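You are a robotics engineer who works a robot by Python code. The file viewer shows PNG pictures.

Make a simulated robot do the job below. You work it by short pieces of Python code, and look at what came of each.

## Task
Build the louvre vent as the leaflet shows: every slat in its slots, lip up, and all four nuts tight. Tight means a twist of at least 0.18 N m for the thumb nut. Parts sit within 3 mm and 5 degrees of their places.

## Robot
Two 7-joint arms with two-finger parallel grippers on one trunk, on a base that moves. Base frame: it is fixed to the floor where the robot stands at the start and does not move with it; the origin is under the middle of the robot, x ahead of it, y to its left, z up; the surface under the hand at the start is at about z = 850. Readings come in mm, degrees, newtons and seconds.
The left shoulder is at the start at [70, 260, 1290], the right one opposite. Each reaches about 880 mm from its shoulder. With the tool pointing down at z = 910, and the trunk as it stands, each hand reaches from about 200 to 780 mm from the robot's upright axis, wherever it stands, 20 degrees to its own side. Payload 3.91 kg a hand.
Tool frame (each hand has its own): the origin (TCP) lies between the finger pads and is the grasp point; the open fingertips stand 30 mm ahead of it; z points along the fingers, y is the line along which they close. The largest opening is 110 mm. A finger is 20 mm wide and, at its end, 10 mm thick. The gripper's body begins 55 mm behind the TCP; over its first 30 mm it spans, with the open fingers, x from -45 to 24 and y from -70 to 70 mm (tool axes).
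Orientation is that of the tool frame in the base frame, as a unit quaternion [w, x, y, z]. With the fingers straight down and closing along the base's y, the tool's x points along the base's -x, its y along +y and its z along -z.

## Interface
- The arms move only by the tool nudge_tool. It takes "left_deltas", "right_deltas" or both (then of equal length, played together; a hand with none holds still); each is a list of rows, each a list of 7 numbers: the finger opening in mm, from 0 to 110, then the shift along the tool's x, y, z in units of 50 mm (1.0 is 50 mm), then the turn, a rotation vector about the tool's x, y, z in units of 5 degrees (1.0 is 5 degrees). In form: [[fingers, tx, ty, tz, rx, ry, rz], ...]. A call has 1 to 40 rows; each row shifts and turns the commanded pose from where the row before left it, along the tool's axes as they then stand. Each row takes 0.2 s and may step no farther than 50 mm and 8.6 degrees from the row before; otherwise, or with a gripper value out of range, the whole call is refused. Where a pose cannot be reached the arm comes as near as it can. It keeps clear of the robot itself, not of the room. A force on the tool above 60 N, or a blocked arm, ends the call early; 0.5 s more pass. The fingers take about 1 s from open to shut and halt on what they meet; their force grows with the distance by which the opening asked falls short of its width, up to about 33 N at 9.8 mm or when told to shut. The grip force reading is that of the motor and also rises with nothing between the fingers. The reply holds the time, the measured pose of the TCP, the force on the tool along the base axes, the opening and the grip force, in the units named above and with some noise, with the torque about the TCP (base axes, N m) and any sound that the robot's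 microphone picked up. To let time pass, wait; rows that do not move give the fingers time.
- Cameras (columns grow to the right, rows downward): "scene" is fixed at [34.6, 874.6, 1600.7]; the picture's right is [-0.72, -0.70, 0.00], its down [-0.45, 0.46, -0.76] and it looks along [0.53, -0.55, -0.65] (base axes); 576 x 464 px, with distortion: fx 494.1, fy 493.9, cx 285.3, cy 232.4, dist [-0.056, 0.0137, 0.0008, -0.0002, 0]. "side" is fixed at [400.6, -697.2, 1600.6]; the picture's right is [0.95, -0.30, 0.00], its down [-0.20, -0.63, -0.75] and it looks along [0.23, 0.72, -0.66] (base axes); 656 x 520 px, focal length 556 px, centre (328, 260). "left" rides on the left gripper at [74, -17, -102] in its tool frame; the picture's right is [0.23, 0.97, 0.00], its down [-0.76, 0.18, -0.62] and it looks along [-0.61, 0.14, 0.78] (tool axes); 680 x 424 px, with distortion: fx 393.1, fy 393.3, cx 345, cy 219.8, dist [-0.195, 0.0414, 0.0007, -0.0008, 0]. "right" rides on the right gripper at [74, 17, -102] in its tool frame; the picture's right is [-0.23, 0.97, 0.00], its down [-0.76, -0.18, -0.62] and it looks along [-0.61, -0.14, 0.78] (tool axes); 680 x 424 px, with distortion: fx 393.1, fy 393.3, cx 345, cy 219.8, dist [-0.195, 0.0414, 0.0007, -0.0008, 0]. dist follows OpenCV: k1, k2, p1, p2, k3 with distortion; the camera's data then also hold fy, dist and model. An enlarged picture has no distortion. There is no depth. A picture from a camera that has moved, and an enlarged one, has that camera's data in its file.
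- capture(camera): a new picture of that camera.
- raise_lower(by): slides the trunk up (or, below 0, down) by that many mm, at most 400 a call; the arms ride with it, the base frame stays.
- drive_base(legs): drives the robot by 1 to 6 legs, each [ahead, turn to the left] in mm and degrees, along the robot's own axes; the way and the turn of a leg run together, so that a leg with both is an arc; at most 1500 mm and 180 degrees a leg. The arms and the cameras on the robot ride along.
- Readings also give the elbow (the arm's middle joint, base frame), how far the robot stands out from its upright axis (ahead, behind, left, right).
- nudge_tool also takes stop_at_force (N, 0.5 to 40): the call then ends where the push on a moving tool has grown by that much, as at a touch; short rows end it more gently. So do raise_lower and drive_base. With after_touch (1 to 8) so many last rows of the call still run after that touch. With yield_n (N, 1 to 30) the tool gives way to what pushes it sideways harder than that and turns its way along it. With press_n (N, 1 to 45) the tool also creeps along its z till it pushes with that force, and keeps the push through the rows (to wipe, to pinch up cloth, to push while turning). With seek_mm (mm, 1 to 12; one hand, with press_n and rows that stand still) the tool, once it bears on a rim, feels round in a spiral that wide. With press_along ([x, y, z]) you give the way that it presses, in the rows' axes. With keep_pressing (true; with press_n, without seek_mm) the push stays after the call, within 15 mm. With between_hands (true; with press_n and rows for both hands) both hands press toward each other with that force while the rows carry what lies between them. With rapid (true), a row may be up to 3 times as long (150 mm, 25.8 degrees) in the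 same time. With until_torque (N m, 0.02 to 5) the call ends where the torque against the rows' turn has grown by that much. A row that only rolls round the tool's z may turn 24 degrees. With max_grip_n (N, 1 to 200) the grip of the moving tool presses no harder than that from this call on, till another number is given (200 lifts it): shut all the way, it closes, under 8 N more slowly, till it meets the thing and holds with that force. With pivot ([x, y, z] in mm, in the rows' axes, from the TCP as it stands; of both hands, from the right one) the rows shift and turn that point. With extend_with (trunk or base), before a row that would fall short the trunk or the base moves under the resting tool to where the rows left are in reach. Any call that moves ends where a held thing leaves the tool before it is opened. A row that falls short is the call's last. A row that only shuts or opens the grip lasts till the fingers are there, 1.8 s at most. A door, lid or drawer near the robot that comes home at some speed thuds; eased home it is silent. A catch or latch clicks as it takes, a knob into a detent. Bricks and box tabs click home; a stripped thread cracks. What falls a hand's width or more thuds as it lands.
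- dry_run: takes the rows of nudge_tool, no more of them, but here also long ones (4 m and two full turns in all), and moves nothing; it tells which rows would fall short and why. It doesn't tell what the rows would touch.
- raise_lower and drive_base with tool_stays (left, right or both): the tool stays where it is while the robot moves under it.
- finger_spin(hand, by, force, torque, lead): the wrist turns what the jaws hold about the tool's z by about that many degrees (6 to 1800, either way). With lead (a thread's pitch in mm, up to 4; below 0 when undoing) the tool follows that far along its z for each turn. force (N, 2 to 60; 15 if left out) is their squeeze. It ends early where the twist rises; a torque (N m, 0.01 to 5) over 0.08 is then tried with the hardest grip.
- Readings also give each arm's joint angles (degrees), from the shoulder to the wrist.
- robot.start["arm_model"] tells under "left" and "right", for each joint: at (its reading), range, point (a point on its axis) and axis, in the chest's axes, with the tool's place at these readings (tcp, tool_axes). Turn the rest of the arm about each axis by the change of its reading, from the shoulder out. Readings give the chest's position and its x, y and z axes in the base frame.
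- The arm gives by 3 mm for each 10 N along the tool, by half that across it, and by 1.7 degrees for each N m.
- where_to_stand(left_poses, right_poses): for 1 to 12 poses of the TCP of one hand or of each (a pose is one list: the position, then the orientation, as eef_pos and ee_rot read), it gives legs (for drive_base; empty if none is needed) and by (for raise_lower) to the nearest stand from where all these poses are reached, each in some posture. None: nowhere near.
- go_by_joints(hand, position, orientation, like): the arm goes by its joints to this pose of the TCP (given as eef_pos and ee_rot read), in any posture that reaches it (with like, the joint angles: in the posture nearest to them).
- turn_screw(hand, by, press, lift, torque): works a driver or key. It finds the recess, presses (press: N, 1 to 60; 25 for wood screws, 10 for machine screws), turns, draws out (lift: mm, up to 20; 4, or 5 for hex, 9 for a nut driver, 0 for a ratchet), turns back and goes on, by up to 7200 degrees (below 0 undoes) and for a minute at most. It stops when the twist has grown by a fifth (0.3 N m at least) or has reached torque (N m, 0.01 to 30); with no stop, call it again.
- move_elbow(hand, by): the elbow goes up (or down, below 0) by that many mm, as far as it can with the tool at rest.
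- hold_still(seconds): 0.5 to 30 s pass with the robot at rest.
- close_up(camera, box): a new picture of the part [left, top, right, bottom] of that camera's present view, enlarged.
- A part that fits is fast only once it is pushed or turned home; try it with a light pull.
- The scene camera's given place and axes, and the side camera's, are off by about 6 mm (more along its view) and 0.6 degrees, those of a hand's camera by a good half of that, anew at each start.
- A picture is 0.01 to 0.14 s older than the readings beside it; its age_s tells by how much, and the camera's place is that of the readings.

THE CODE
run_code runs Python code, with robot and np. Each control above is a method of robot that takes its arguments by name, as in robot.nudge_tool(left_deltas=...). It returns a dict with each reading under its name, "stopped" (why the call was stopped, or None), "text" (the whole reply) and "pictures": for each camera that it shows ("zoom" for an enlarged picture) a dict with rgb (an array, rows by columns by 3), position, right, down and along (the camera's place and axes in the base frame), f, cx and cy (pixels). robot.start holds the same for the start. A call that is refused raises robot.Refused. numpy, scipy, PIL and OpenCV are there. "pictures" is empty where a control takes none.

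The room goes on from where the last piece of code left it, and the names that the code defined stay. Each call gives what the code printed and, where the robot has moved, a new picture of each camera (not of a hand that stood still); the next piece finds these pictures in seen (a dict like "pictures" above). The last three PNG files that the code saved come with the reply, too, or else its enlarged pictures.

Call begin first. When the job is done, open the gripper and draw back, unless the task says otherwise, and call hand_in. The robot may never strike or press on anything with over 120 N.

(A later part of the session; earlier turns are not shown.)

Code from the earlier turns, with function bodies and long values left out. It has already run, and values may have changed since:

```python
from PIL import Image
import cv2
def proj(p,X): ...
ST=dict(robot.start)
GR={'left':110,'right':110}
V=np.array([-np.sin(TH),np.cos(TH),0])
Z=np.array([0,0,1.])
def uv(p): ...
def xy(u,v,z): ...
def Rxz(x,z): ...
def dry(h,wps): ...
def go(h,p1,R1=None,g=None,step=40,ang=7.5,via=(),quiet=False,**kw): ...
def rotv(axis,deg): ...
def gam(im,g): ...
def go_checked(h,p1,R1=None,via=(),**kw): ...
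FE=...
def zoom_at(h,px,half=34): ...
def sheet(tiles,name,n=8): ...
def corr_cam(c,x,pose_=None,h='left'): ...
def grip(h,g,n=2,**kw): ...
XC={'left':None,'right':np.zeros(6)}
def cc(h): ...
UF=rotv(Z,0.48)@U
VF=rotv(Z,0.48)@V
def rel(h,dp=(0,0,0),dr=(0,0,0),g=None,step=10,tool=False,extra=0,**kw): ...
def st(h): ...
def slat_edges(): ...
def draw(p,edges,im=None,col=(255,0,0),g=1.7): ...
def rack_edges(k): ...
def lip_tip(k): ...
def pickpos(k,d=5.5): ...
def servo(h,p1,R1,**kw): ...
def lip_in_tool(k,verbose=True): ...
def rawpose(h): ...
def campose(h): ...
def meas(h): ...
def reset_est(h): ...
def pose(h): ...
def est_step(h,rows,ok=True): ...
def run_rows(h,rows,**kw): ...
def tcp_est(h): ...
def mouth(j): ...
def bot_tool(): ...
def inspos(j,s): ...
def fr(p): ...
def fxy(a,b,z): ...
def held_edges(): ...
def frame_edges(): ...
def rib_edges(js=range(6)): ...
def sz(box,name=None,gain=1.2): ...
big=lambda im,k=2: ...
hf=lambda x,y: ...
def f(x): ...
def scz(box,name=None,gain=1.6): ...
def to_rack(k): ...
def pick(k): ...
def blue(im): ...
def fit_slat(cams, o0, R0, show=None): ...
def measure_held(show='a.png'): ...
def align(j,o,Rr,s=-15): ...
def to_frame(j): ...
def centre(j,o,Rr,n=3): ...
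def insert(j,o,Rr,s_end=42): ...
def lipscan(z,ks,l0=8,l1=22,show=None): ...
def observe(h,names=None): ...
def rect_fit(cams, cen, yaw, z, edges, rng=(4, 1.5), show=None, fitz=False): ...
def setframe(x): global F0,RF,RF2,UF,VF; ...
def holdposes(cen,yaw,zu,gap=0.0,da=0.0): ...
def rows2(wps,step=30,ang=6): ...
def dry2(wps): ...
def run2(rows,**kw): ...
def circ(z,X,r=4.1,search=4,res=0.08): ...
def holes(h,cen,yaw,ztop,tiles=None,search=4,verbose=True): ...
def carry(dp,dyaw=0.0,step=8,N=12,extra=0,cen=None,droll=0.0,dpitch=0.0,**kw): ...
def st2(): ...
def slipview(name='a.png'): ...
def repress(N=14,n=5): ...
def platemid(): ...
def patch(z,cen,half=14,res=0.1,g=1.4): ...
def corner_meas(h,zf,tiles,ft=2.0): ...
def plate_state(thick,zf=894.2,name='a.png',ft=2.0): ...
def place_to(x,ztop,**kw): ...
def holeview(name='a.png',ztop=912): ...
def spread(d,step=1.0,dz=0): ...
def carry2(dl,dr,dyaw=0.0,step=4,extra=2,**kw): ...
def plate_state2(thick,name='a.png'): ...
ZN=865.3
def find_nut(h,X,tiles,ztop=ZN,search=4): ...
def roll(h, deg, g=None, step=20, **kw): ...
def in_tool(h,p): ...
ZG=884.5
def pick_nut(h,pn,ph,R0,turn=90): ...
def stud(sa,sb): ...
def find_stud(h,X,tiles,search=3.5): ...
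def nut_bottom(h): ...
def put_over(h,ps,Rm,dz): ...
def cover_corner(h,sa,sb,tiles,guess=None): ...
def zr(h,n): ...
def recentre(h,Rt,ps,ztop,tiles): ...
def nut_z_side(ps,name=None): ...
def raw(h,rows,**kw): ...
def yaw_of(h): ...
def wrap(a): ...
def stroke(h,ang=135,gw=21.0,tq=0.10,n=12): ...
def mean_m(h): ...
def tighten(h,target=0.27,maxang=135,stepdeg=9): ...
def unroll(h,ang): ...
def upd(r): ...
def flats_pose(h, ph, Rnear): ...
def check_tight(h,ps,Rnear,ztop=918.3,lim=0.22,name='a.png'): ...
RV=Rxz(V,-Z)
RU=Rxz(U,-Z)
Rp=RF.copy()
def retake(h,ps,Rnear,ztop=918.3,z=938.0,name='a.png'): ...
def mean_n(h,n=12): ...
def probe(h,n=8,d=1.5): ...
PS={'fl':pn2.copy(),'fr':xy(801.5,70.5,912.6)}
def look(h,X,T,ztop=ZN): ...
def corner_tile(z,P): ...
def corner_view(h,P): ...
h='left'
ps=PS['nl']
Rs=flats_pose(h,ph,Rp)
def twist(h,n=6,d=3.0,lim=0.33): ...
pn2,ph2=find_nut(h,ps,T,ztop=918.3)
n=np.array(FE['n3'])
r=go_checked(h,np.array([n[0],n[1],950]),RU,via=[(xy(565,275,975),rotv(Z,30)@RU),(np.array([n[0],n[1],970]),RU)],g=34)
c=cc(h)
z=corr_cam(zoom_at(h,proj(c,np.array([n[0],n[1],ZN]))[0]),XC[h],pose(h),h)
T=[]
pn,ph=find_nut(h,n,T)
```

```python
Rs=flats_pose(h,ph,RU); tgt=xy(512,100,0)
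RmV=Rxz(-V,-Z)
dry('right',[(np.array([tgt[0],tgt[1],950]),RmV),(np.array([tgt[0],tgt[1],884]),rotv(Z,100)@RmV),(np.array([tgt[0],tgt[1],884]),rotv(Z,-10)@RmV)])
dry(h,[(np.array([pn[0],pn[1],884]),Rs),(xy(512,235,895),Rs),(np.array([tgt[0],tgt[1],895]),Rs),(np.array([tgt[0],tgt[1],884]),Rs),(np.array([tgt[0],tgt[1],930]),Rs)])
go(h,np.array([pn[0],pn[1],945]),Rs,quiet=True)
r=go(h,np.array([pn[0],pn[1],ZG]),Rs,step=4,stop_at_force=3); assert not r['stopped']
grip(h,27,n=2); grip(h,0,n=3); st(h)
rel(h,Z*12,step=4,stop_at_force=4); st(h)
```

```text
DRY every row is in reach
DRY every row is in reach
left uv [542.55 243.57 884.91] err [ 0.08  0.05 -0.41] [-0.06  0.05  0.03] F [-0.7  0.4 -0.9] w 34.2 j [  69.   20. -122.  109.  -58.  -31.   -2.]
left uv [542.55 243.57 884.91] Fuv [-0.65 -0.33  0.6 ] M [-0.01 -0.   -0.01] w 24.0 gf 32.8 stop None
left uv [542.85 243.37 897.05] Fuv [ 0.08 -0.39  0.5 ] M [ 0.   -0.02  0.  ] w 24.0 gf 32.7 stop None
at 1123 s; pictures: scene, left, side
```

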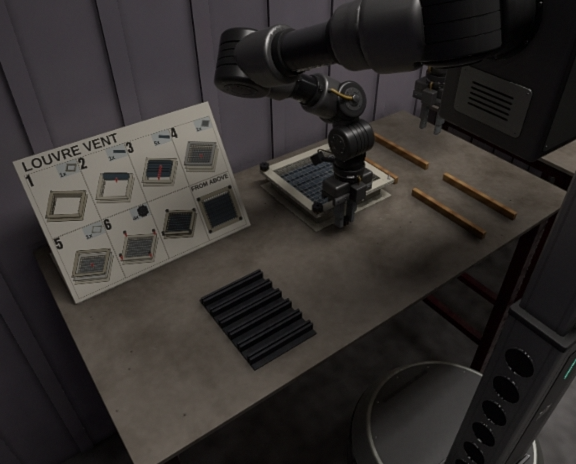

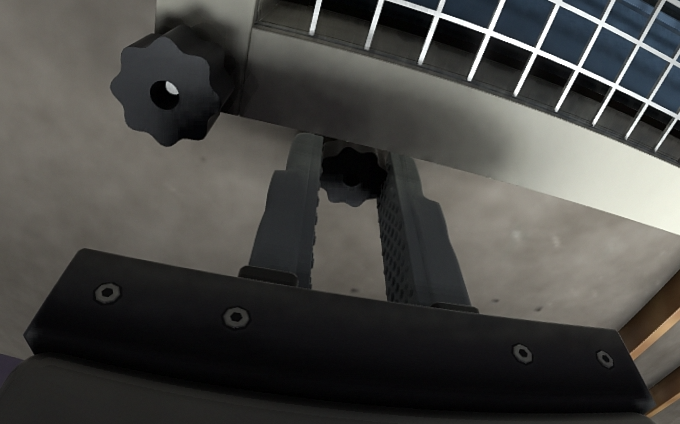

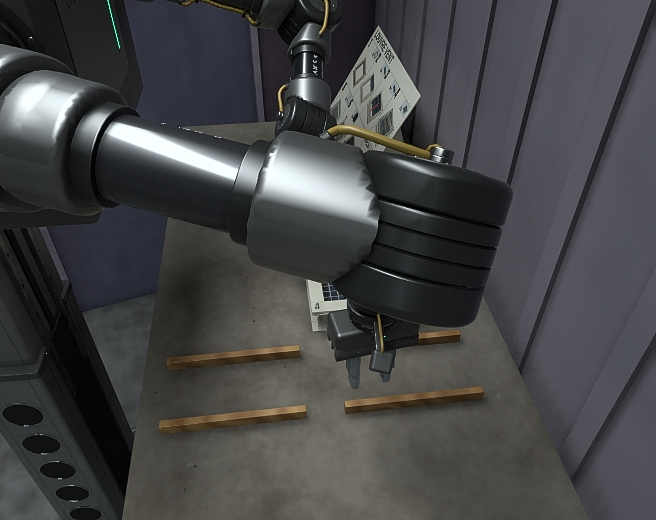

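```python
r=go_checked(h,np.array([tgt[0],tgt[1],893]),Rs,via=[(xy(512,235,897),Rs)],step=25); assert r is not None
rel(h,-Z*11,step=1.0,stop_at_force=2.5); st(h)
grip(h,34,n=3); T=[]; pn,ph=find_nut(h,tgt,T); FE['n3']=pn.copy()
rel(h,Z*40,step=8,stop_at_force=4)
r=go_checked(h,xy(560,450,1050),RV,via=[(xy(515,130,970),None),(xy(560,300,1020),rotv(Z,45)@RU)])
sheet(T,'a.png',1)
```

```text
left uv [511.98  99.51 893.14] err [ 0.11  0.48 -0.14] [-0.06 -0.    0.02] F [-0.8  0.8  0. ] w 24.0 j [  66.   -2. -118.  100.  -68.  -28.   15.]
  NEW KEY stopped in row 10 (left hand) the force on the tool changed by as much as was asked; the commanded pose now lies on the row's line, as far along as the tool got
STOPPED stopped in row 10 (left hand): the force on the tool changed by as much as was asked; the commanded pose now lies on the row's line, as far along as the tool got
left uv [512.36  99.17 884.64] Fuv [0.13 1.45 0.4 ] M [0.03 0.02 0.  ] w 24.0 gf 33.2 stop stopped in row 10 (left hand): the force on the tool changed by as much as was asked; the commanded pose now lies on the row's line, as far along as the tool got
nut [513.12  99.28 865.3 ] valley 1.2
left uv [ 557.81  450.62 1049.56] err [ 2.03 -1.02  0.44] [ 0.19 -0.08 -0.25] F [0.3 0.5 0.7] w 34.0 j [  95.   60. -120.  131.  -69.  -14.   68.]
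at 1134 s; pictures: scene, left, side, a.png
```

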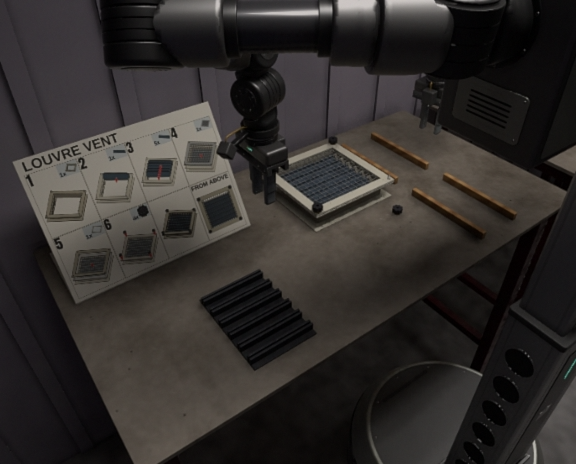

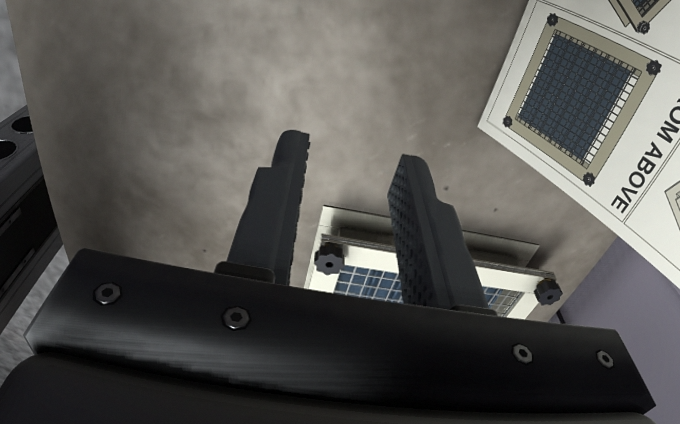

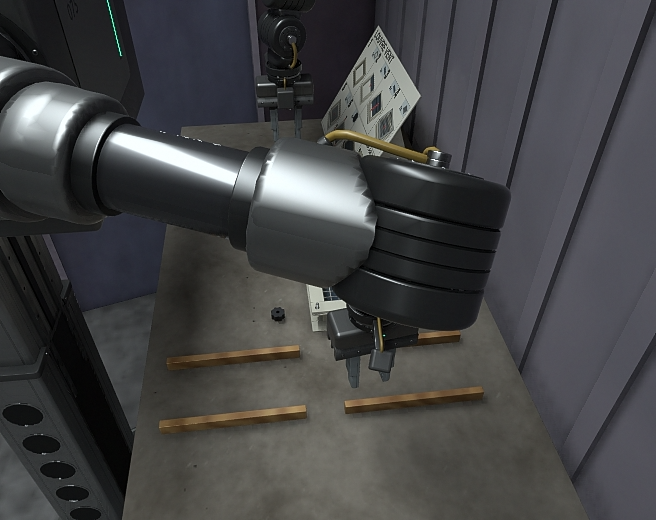

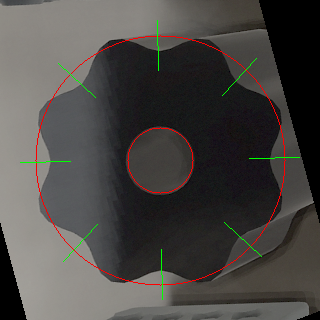

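```python
h='right'; reset_est(h); n=FE['n3']
r=go_checked(h,np.array([n[0],n[1],925]),RmV,via=[(xy(520,60,980),RmV),(np.array([n[0],n[1],960]),RmV)],g=36); assert r is not None
T=[]; pn,ph=find_nut(h,n,T)
t=pick_nut(h,pn,ph,RmV,turn=90); print(pose(h)[0][2])
```

```text
right uv [514.15 100.41 924.67] err [-1.23 -0.92  0.33] [ 0.29 -0.04 -0.14] F [-0.7 -0.2  0.3] w 36.1 j [  73.  -10. -120.  100.  -67.  -21.  110.]
nut [513.44  97.04 865.3 ] valley -0.1
right uv [513.65  96.36 903.15] err [-0.08  0.71 -0.65] [-0.28  0.11 -0.03] F [-0.5  0.6  0.5] w 36.1 j [  71.   -9. -122.   98.  -64.  -23.   17.]
right uv [513.65  96.94 884.77] err [-0.19  0.14 -0.27] [ 0.01 -0.09  0.11] F [ 0.5 -0.6  0. ] w 36.1 j [  69.  -10. -123.   95.  -62.  -23.   15.]
nut [513.2   99.12 865.3 ] valley -0.2
in tool [-0.43 -2.19 19.47]
right uv [513.3   99.05 884.94] Fuv [ 0.67  0.74 -0.3 ] M [-0.03  0.03 -0.01] w 24.8 gf 14.5 stop None
nut [513.36  98.48 865.3 ] valley 0.1
in tool [ 0.47 -0.29 19.61]
right uv [513.11  98.95 884.91] Fuv [0.06 0.22 0.7 ] M [0.04 0.01 0.02] w 23.2 gf 33.3 stop None
nut [513.12  98.32 865.3 ] valley 0.0
held in tool [ 0.63 -0.05 19.61]
884.909694180959
at 1149 s; pictures: scene, right, side, a.png
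```

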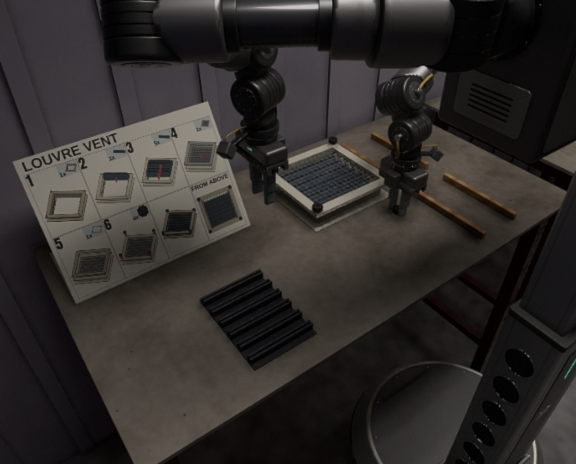

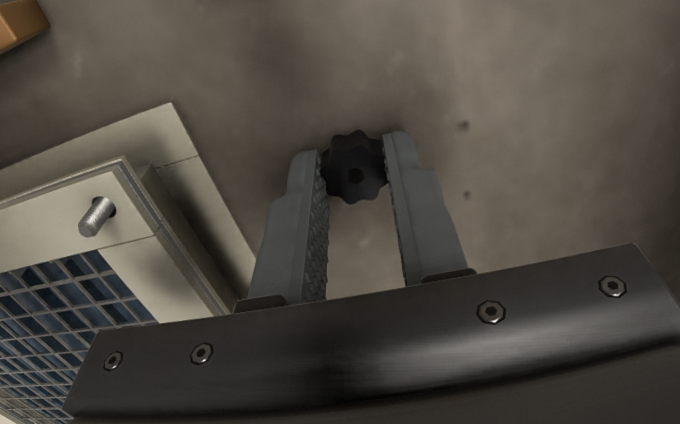

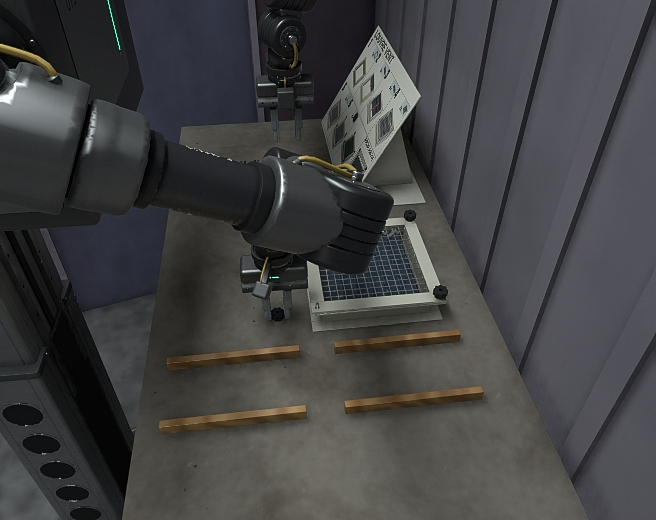

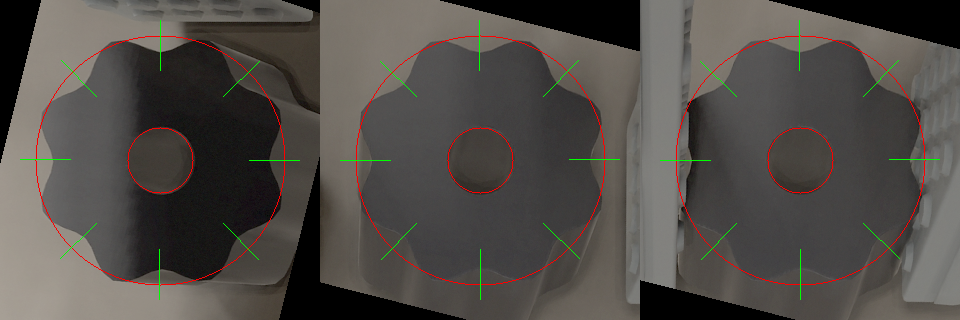

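```python
NB=np.array([0.45,0,34.4]); Rp=Rxz(-VF,-Z)
rel(h,Z*20,step=8); S=stud(-1,-1)
r=go_checked(h,np.array([S[0],S[1],975]),Rp,via=[(xy(515,95,975),Rp)],step=25); assert r is not None
dry(h,[(np.array([S[0],S[1],938]),Rp),(np.array([S[0],S[1],938]),rotv(Z,-45)@Rp),(np.array([S[0],S[1],938]),rotv(Z,45)@Rp),(np.array([S[0],S[1],938]),rotv(Z,135)@Rp)])
T=[]; ps,zs=find_stud(h,S,T); K0=ps-UF*10-VF*10-Z*11; t0=corner_view(h,K0)
sheet([cv2.resize(T[0],(400,400)),t0],'a.png',2); Image.fromarray(gam(zs['rgb'],1.2)).save('b.png'); print(ST[h+'_joint angles'])
```

```text
right uv [582.03  68.24 975.17] err [ 0.14 -0.49 -0.17] [ 0.01 -0.04 -0.13] F [ 0.4 -0.5  0. ] w 23.2 j [  80.   -2. -115.  101.  -68.  -14.  101.]
DRY every row is in reach
stud [583.27  68.49 912.6 ] in tool [-0.25 -1.28 62.57]
[79.9, -2.0, -115.0, 101.0, -67.7, -14.5, 101.3]
at 1153 s; pictures: scene, right, side, a.png, b.png
```

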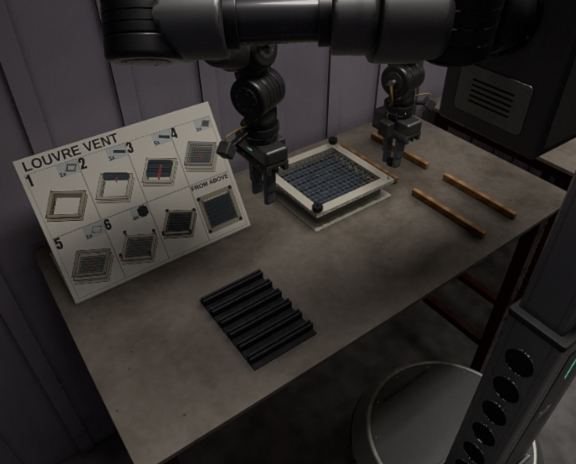

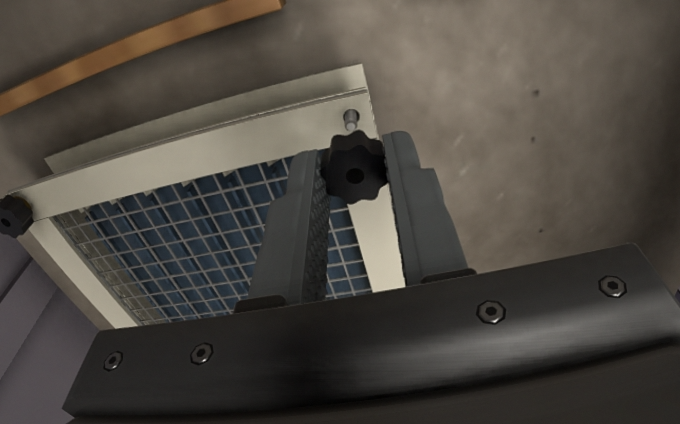

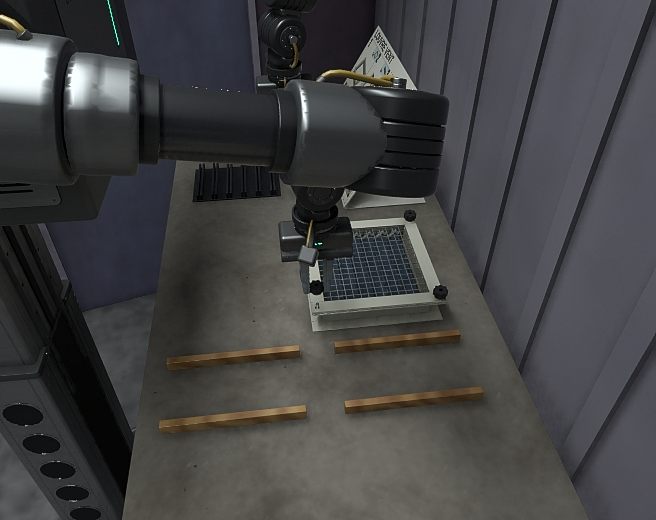

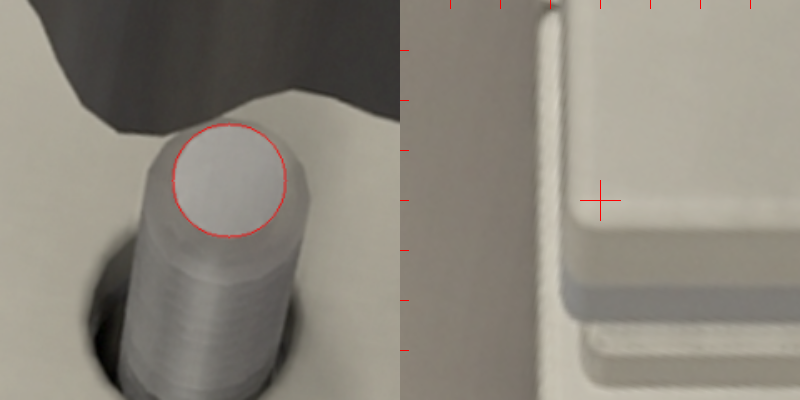

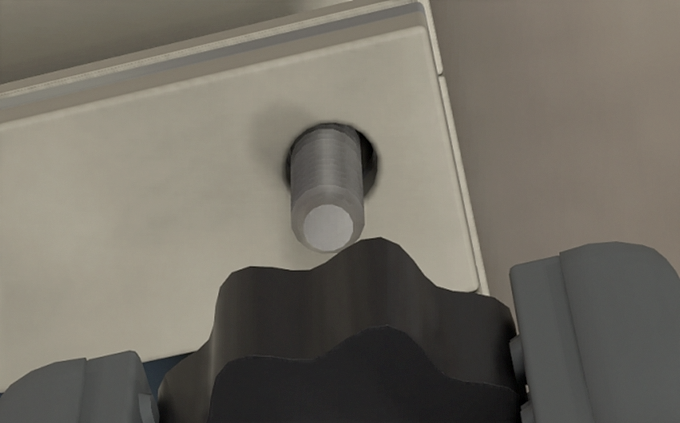

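```python
r=put_over(h,ps,Rp,3); t1=corner_view(h,K0); print(uv(ps),uv(nut_bottom(h)))
sheet([t0,t1],'a.png',2)
```

```text
right uv [583.21  68.78 950.24] err [ 0.09  0.15 -0.24] [ 0.04 -0.   -0.11] F [-0.2 -0.8 -0.4] w 23.2 j [  78.   -3. -117.   97.  -65.  -16.   98.]
[583.27  68.49 912.6 ] [583.21  68.3  915.84]
at 1155 s; pictures: scene, right, side, a.png
```

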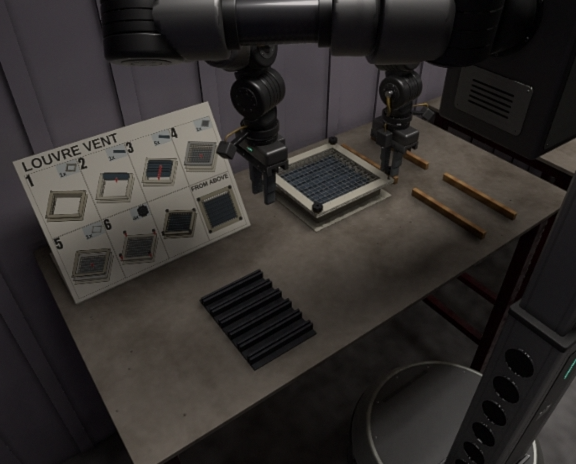

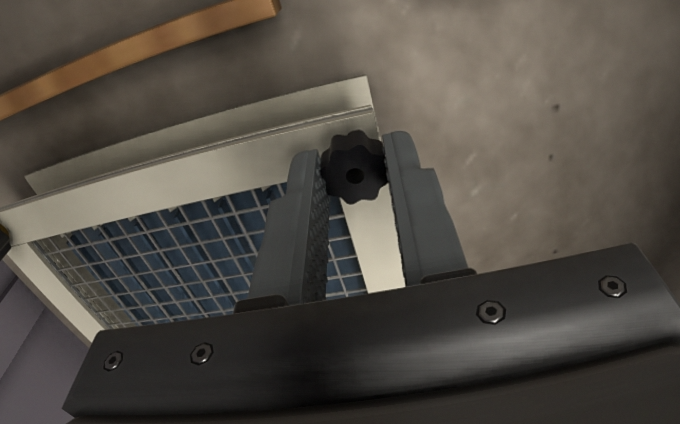

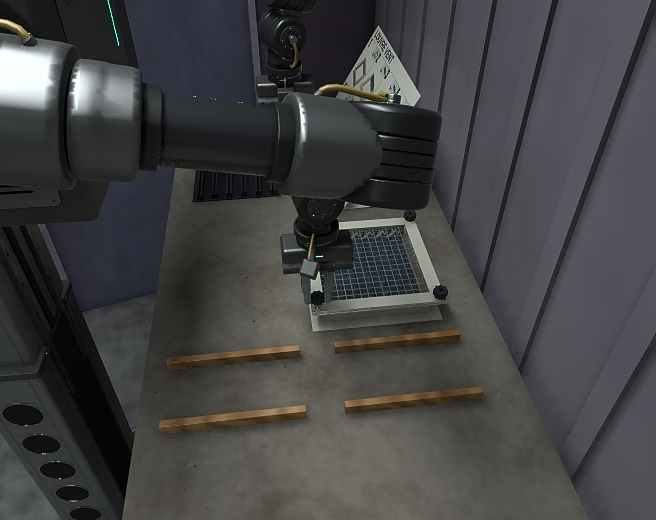

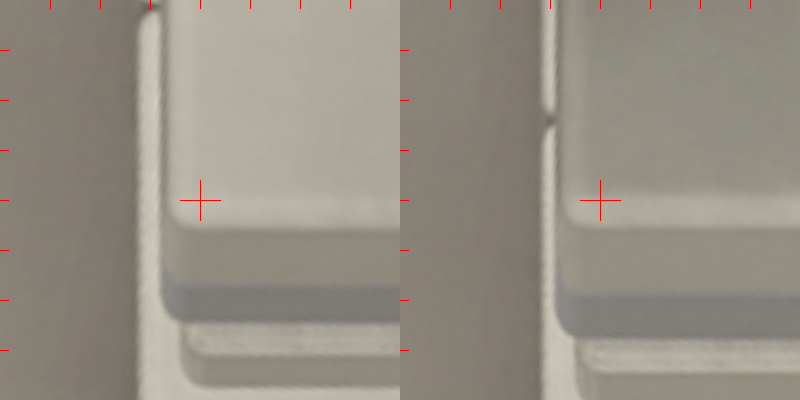

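```python
rel(h,-Z*10,step=0.8,stop_at_force=3); st(h); print(uv(nut_bottom(h)))
```

```text
NEW KEY stopped in row 13 (right hand) the force on the tool changed by as much as was asked; the commanded pose now lies on the row's line, as far along as the tool got
STOPPED stopped in row 13 (right hand): the force on the tool changed by as much as was asked; the commanded pose now lies on the row's line, as far along as the tool got
right uv [583.21  69.12 940.83] Fuv [-0.04 -0.31 -0.5 ] M [0.04 0.02 0.01] w 23.2 gf 33.2 stop stopped in row 13 (right hand): the force on the tool changed by as much as was asked; the commanded pose now lies on the row's line, as far along as the tool got
[583.19  68.65 906.43]
at 1158 s; pictures: scene, right, side
```

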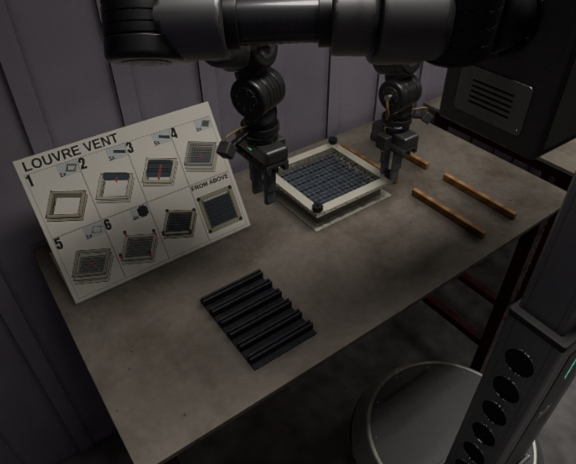

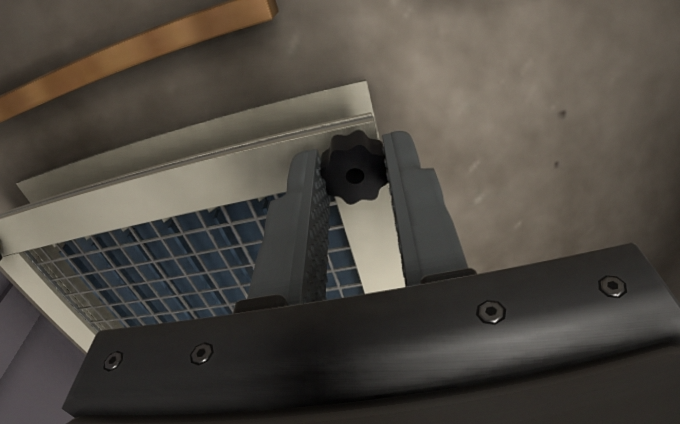

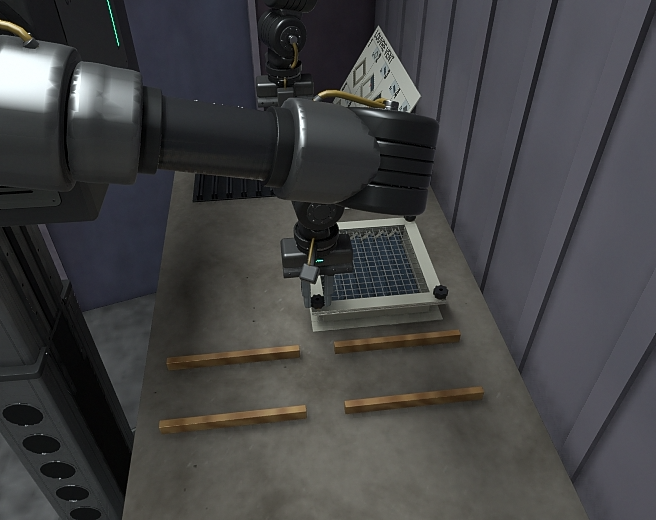

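```python
roll(h,-90,step=12); st(h)
run_rows(h,zr(h,5),press_n=4); st(h)
roll(h,75,step=12,press_n=4); st(h); print(ST[h+'_joint angles'])
roll(h,60,step=12,press_n=4); st(h); print(ST[h+'_joint angles']); tot=135
reset_est(h); rel(h,Z*0.8)
Rc=rotv(Z,135)@Rp
grip(h,33,n=2); roll(h,-90)
pn,ph=retake(h,ps,Rc,ztop=922.0,z=939.5)
for i in range(3):
    s,got=stroke(h); tot+=got
    if s: break
print(tot,ST[h+'_joint angles'],ST['chest position']); nut_z_side(ps,'b.png')
```

```text
right uv [583.33  68.86 940.92] Fuv [-2.16 -0.93  0.2 ] M [-0.11  0.04 -0.3 ] w 24.1 gf 33.4 stop None
right uv [583.36  69.22 941.22] Fuv [-0.56 -2.35  3.6 ] M [-0.19  0.04 -0.19] w 24.1 gf 33.4 stop None
right uv [583.49  68.46 940.83] Fuv [ 0.51 -3.16  4.  ] M [-0.16  0.19  0.04] w 24.1 gf 33.0 stop None
[73.1, -1.2, -112.5, 95.1, -69.9, -18.6, 79.8]
right uv [583.01  68.68 940.85] Fuv [-1.56 -2.44  2.6 ] M [-0.05  0.27  0.01] w 24.1 gf 33.3 stop None
[67.0, 1.2, -103.1, 93.7, -78.1, -23.7, 136.2]
nut [583.27  67.93 922.  ] valley 5.5
right uv [583.04  67.83 939.1 ] err [0.24 0.05 0.4 ] [-0.03  0.02  0.06] F [0.2 0.1 0.2] w 33.0 j [  82.   -6. -127.   97.  -55.  -13.  -38.]
nut [583.51  67.85 922.  ] valley 5.6
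in tool [ 0.3   0.35 17.1 ]
  turned 135 w 24.8 24.8 gf 11.7 F [-0.9, -0.2, 0.2] Mz -0.03 z 938.9 None
  turned 135 w 24.3 24.3 gf 10.0 F [2.1, 2.2, -0.1] Mz 0.04 z 938.1 None
  turned 135 w 24.0 23.7 gf 7.1 F [3.5, 0.0, -0.4] Mz 0.04 z 939.1 None
540.2897648143171 [81.6, -6.1, -127.4, 97.0, -54.3, -12.5, -39.1] [211.9, 42.6, 1415.5]
at 1193 s; pictures: scene, right, side, a.png, b.png
```

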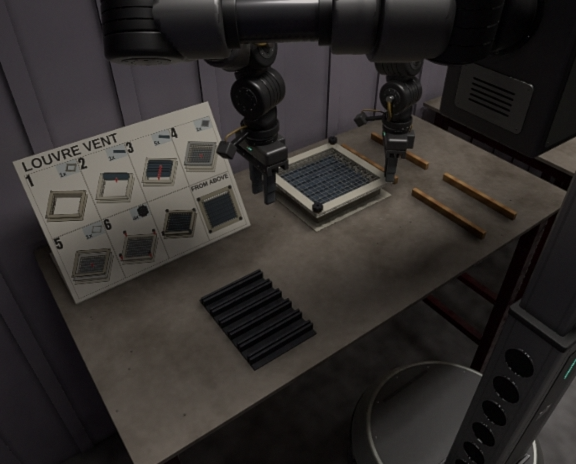

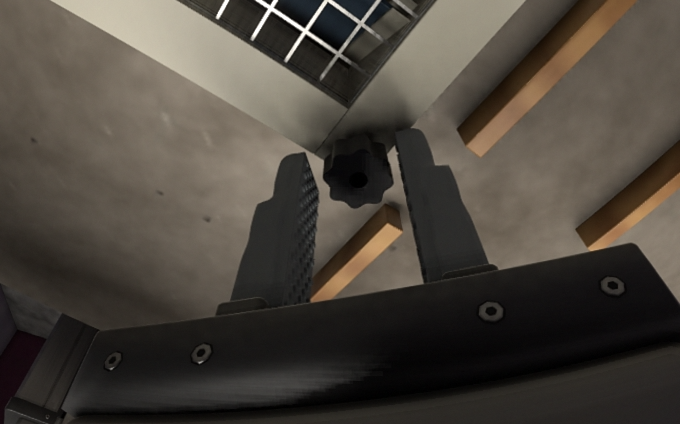

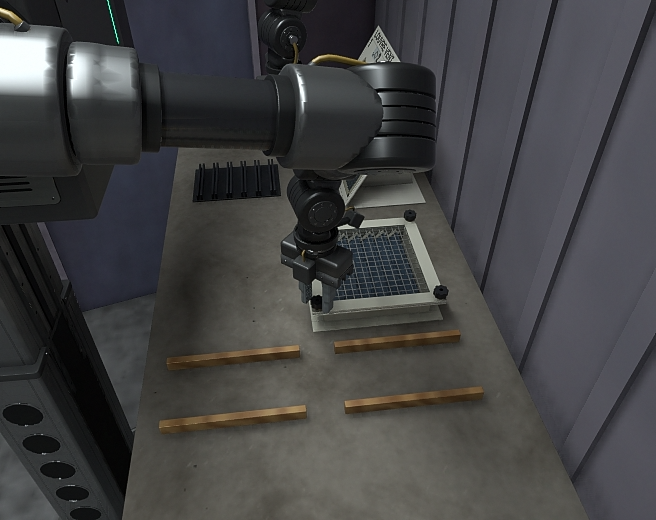

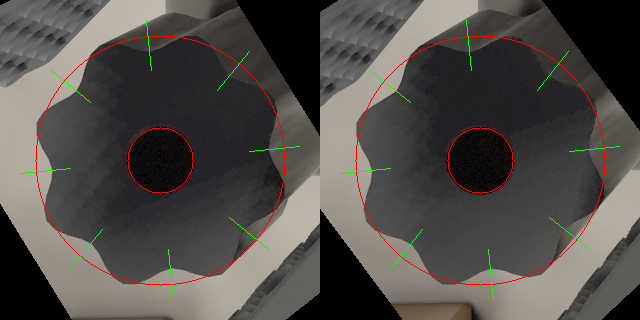

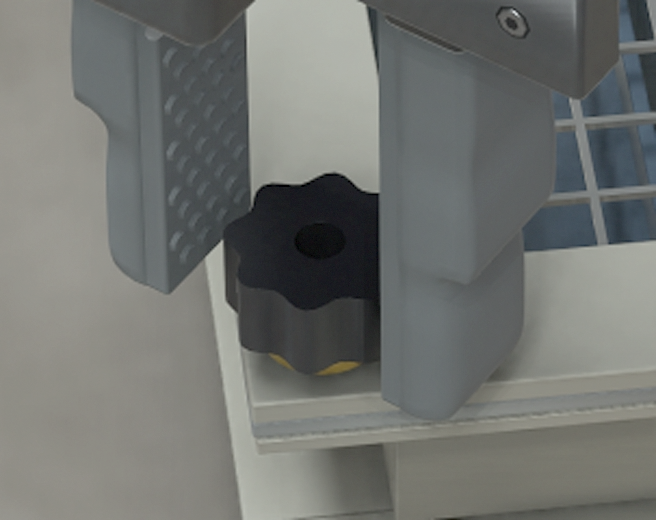

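```python
pn,ph=retake(h,ps,Rc,ztop=920.9,z=938.3)
for i in range(8):
    s,got=stroke(h); tot+=got
    if s: break
print(tot,ST[h+'_joint angles'],ST['chest position']); nut_z_side(ps,'b.png')
```

```text
nut [584.07  67.77 920.9 ] valley 8.3
right uv [583.74  67.96 938.27] err [ 0.29 -0.25  0.03] [ 0.06  0.02 -0.04] F [ 0.4  0.  -0.1] w 32.9 j [  82.   -6. -128.   97.  -54.  -12.  -42.]
nut [583.51  68.09 920.9 ] valley 8.6
in tool [-0.03 -0.28 17.37]
  turned 135 w 23.9 23.8 gf 10.0 F [-3.2, 2.3, -0.4] Mz 0.01 z 938.3 None
  turned 135 w 24.5 24.5 gf 11.9 F [-0.9, -0.7, 0.1] Mz -0.02 z 938.1 None
  turned 136 w 24.5 24.5 gf 10.2 F [-2.4, -1.8, -0.2] Mz 0.05 z 938.0 None
  turned 135 w 24.1 23.4 gf 10.9 F [-2.6, -1.8, -2.2] Mz 0.0 z 936.9 None
  turned 135 w 24.3 24.3 gf 10.7 F [-0.2, -1.0, 0.1] Mz 0.03 z 938.4 None
  turned 136 w 24.7 24.7 gf 11.8 F [-1.9, -4.1, 0.2] Mz 0.04 z 936.9 None
  NEW KEY stopped in row 11 (right hand) the torque grew by the amount asked; the commanded pose is now the measured one
  turned 116 w 24.6 23.5 gf 7.7 F [-0.3, -0.1, 0.3] Mz -0.05 z 939.0 stopped in row 11 (right hand): the torque grew by the amount asked; the commanded pose is now the measured one
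1468.505623039312 [71.9, -0.4, -111.3, 94.8, -70.5, -20.1, 67.6] [211.5, 40.9, 1415.5]
at 1236 s; pictures: scene, right, side, a.png, b.png
```

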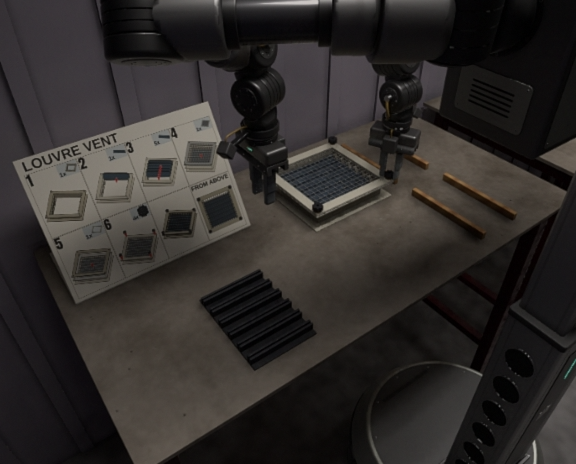

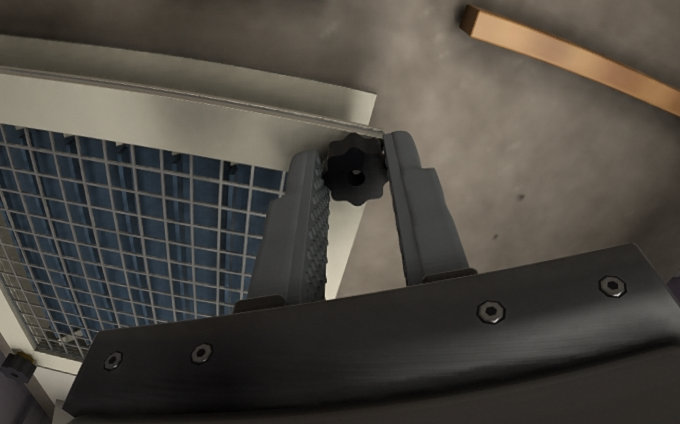

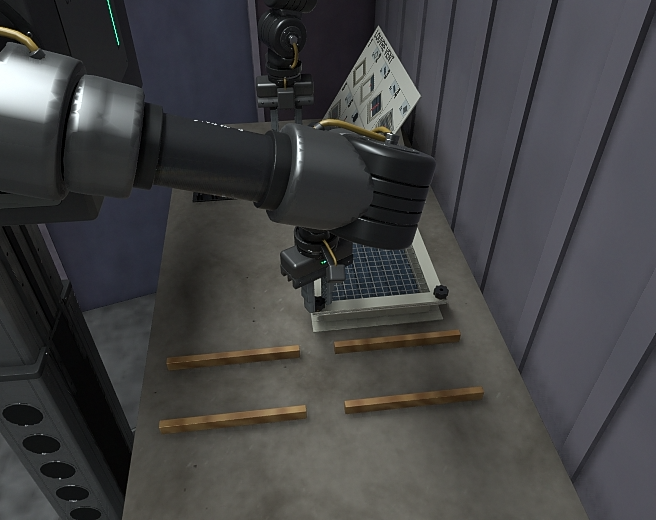

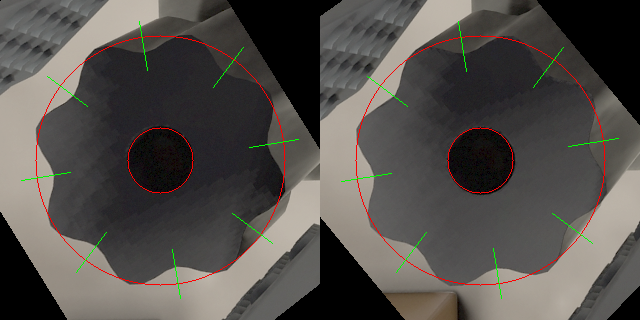

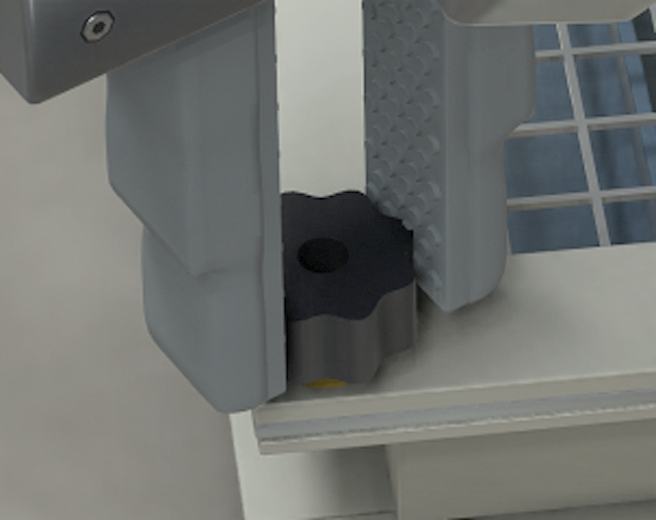

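```python
pn,ph=retake(h,ps,Rc)
done,cmd=tighten(h,target=0.24); print(done,cmd)
grip(h,34,n=2); ph0=ph
pn,ph=retake(h,ps,rotv(Z,45)@Rp,name='b.png'); print('expected',(ph0-cmd+22.5)%45-22.5,'seen',ph)
```

```text
nut [584.47  67.85 918.3 ] valley -4.1
right uv [584.21  67.61 938.12] err [ 0.3   0.18 -0.12] [-0.08  0.05 -0.01] F [-0.4  0.5  0.5] w 32.6 j [  81.   -5. -126.   97.  -56.  -13.  -30.]
nut [584.87  67.69 918.3 ] valley -4.3
in tool [ 0.52  0.39 19.82]
zero 0.007 [(9, 0.08, 23.3), (18, 0.07, 23.3), (27, 0.15, 23.3), (36, 0.14, 23.3), (45, 0.16, 23.3), (54, 0.19, 23.3), (63, 0.2, 23.3), (72, 0.17, 23.3), (81, 0.2, 23.3), (89, 0.21, 23.3), (99, 0.23, 23.3), (108, 0.23, 23.4), (117, 0.18, 23.8), (126, 0.15, 24.0), (135, 0.1, 23.6)]
False 135
nut [583.35  68.17 918.3 ] valley 21.9
right uv [583.71  68.06 937.95] err [-0.33  0.17  0.05] [ 0.   -0.09  0.02] F [-0.3 -0.2  0.4] w 32.7 j [  78.   -3. -120.   96.  -62.  -15.   32.]
nut [583.83  67.13 918.3 ] valley 22.5
in tool [ 0.5   0.79 19.65]
expected -4.321969874774027 seen 22.475190136409793
at 1287 s; pictures: scene, right, side, a.png, b.png
```

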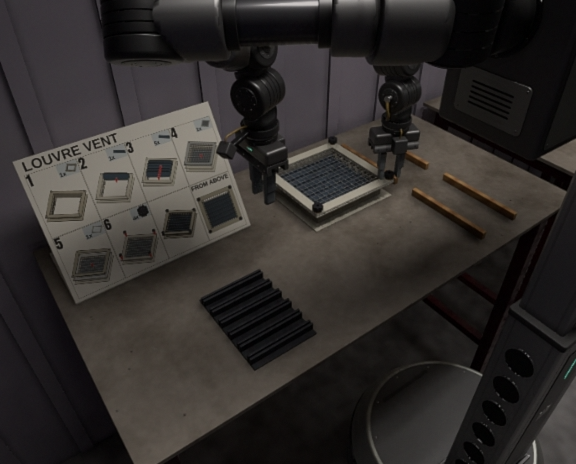

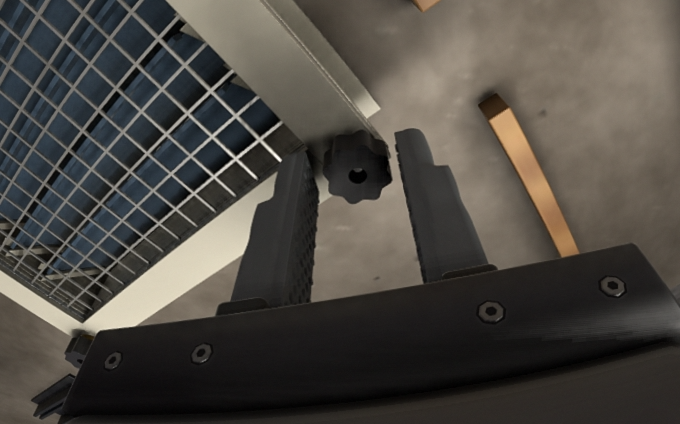

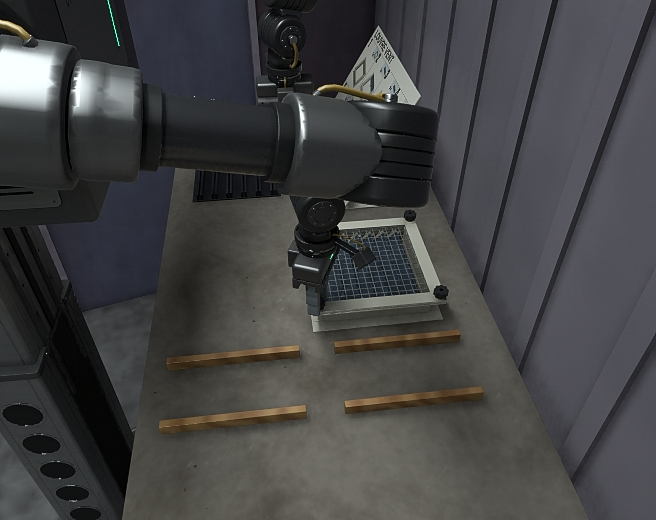

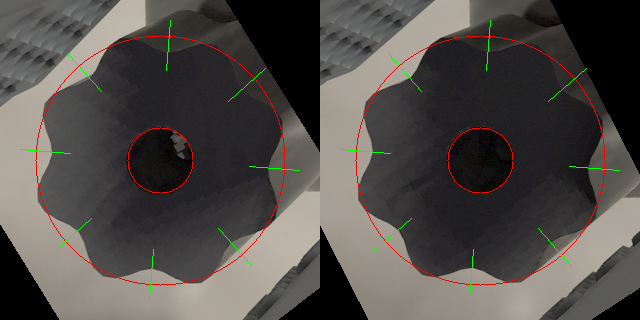

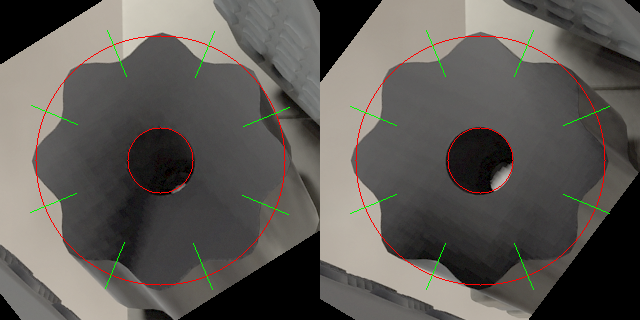

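```python
c=twist(h,6,2.5,lim=0.27)
T=[]; pn2,ph2=find_nut(h,ps,T,ztop=918.3); print('cmd',c,'nut turned',((ph-ph2)+15)%45-15); sheet(T,'a.png',1); PS['nr']=pn2.copy()
```

```text
[(1.7, 0.25, 23.3), (4.2, 0.34, 23.3)]
nut [584.31  66.97 918.3 ] valley 21.6
cmd 5.0 nut turned 0.8764480896545876
at 1292 s; pictures: scene, side, a.png
```

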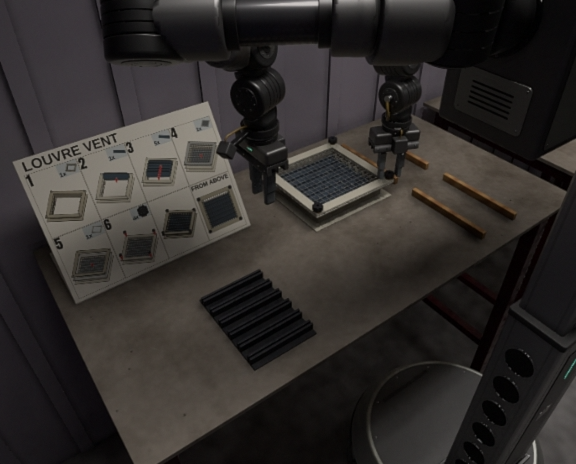

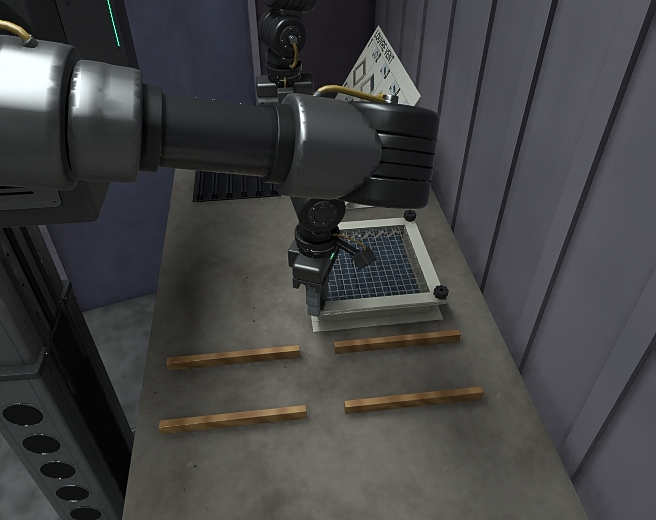

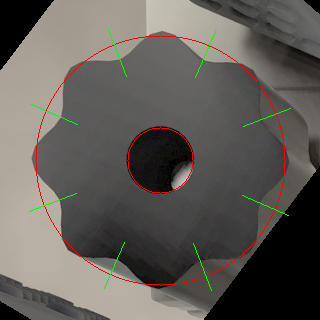

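```python
rel(h,Z*30,step=8,stop_at_force=4); st(h)
r=go_checked(h,xy(690,60,1060),Rp,via=[(xy(584,67,1010),None)]); assert r is not None
r=go_checked('left',xy(580,420,1130)); 
upd(robot.raise_lower(by=-90)); reset_est('left'); reset_est('right'); st('left'); st('right'); print(ST['chest position'])
ps=stud(1,-1)
r=go_checked(h,np.array([ps[0],ps[1],965]),Rp,g=34,step=25); assert r is not None
T=[]; pn,ph=find_nut(h,ps,T,ztop=918.3); sheet(T,'a.png',1)
```

```text
right uv [584.07  67.63 967.47] Fuv [ 0.12  0.43 -0.5 ] M [ 0.03 -0.04  0.01] w 34.2 gf 0.1 stop None
right uv [ 690.02   60.57 1060.41] err [-0.13 -0.56 -0.41] [ 0.08 -0.12 -0.1 ] F [ 0.1  0.7 -0.1] w 34.2 j [  90.    1. -110.   88.  -70.    1.   86.]
left uv [ 580.22  420.18 1130.2 ] err [-0.25 -0.13 -0.2 ] [-0.03  0.01  0.06] F [-0.2  0.2 -1.1] w 34.0 j [ 104.   55. -116.  134.  -74.   -4.   77.]
left uv [ 580.28  422.46 1041.75] Fuv [-0.04 -0.31 -0.2 ] M [ 0.04 -0.02  0.01] w 34.0 gf 0.0 stop None
right uv [689.37  59.49 971.03] Fuv [-0.39 -0.08  0.  ] M [-0.02 -0.04  0.01] w 34.2 gf 0.1 stop None
[211.3, 41.7, 1329.4]
right uv [800.44  70.61 964.7 ] err [-0.19  0.06  0.3 ] [ 0.06  0.09 -0.07] F [-0.4  0.2  0.2] w 34.2 j [  88.  -10. -117.   50.  -68.   15.   62.]
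nut [801.85  71.19 918.3 ] valley 8.7
at 1301 s; pictures: scene, right, left, side, a.png
```

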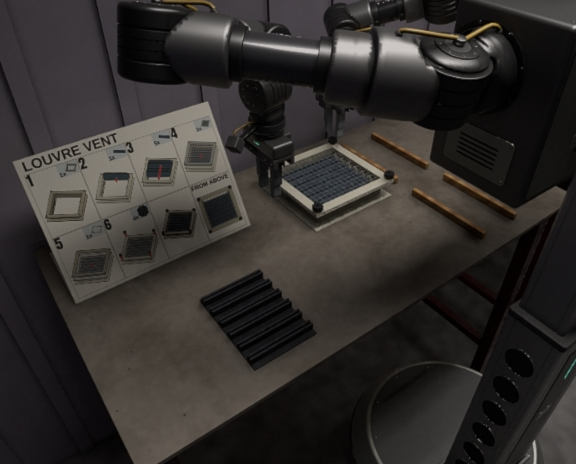

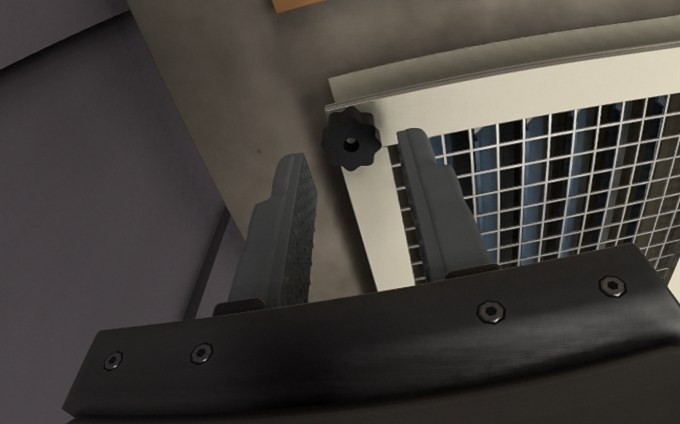

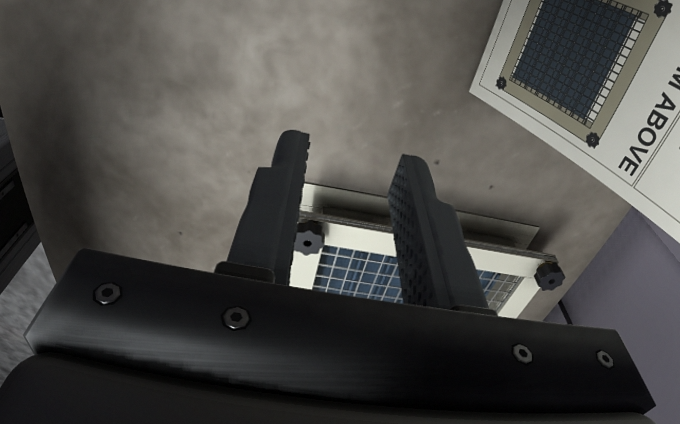

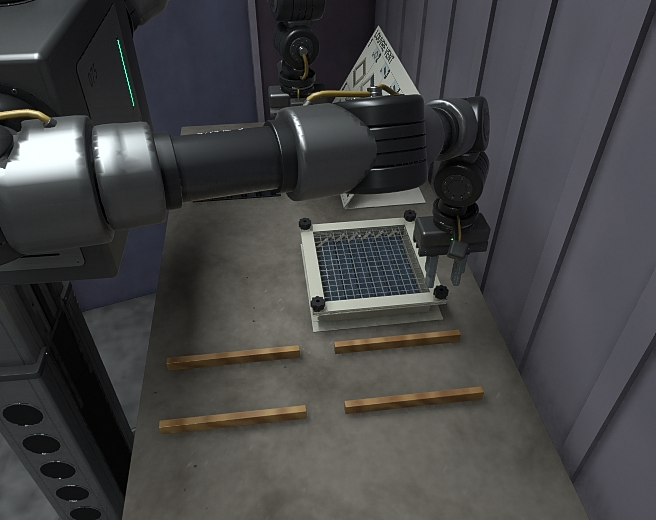

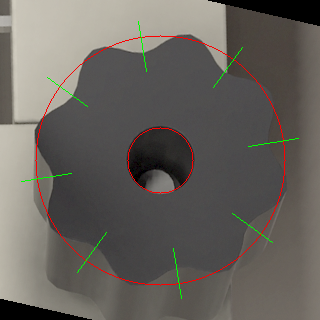

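```python
Rs=flats_pose(h,ph,Rp)
go(h,np.array([pn[0],pn[1],960]),Rs,quiet=True); r=go(h,np.array([pn[0],pn[1],937.5]),Rs,step=4,stop_at_force=3); assert not r['stopped']
pn,ph=retake(h,pn,Rs,z=937.5)
c=twist(h,6,2.5,lim=0.26)
T=[]; pn2,ph2=find_nut(h,pn,T,ztop=918.3); print('cmd',c,'nut turned',((ph-ph2)+15)%45-15); sheet(T,'b.png',1)
rel(h,Z*35,step=8,stop_at_force=4); st(h)
```

```text
right uv [802.12  71.49 937.24] err [-0.33 -0.24  0.26] [ 0.02  0.02 -0.02] F [ 0.3  0.  -0.8] w 34.2 j [  86.  -12. -121.   46.  -65.   17.   54.]
nut [802.01  71.51 918.3 ] valley 9.8
right uv [802.42  71.49 937.59] err [-0.4   0.1  -0.09] [-0.07 -0.11  0.03] F [ 0.  -0.1  0. ] w 33.1 j [  86.  -12. -121.   46.  -65.   18.   53.]
nut [801.93  70.95 918.3 ] valley 9.8
in tool [ 0.47  0.54 19.29]
[(2.1, 0.2, 23.4), (4.5, 0.34, 23.3)]
nut [801.61  71.19 918.3 ] valley 9.6
cmd 5.0 nut turned 0.16094149645240918
right uv [801.81  71.56 972.7 ] Fuv [ 0.08 -0.39 -0.2 ] M [-0.01 -0.   -0.01] w 34.2 gf 0.1 stop None
at 1312 s; pictures: scene, right, side, a.png, b.png
```

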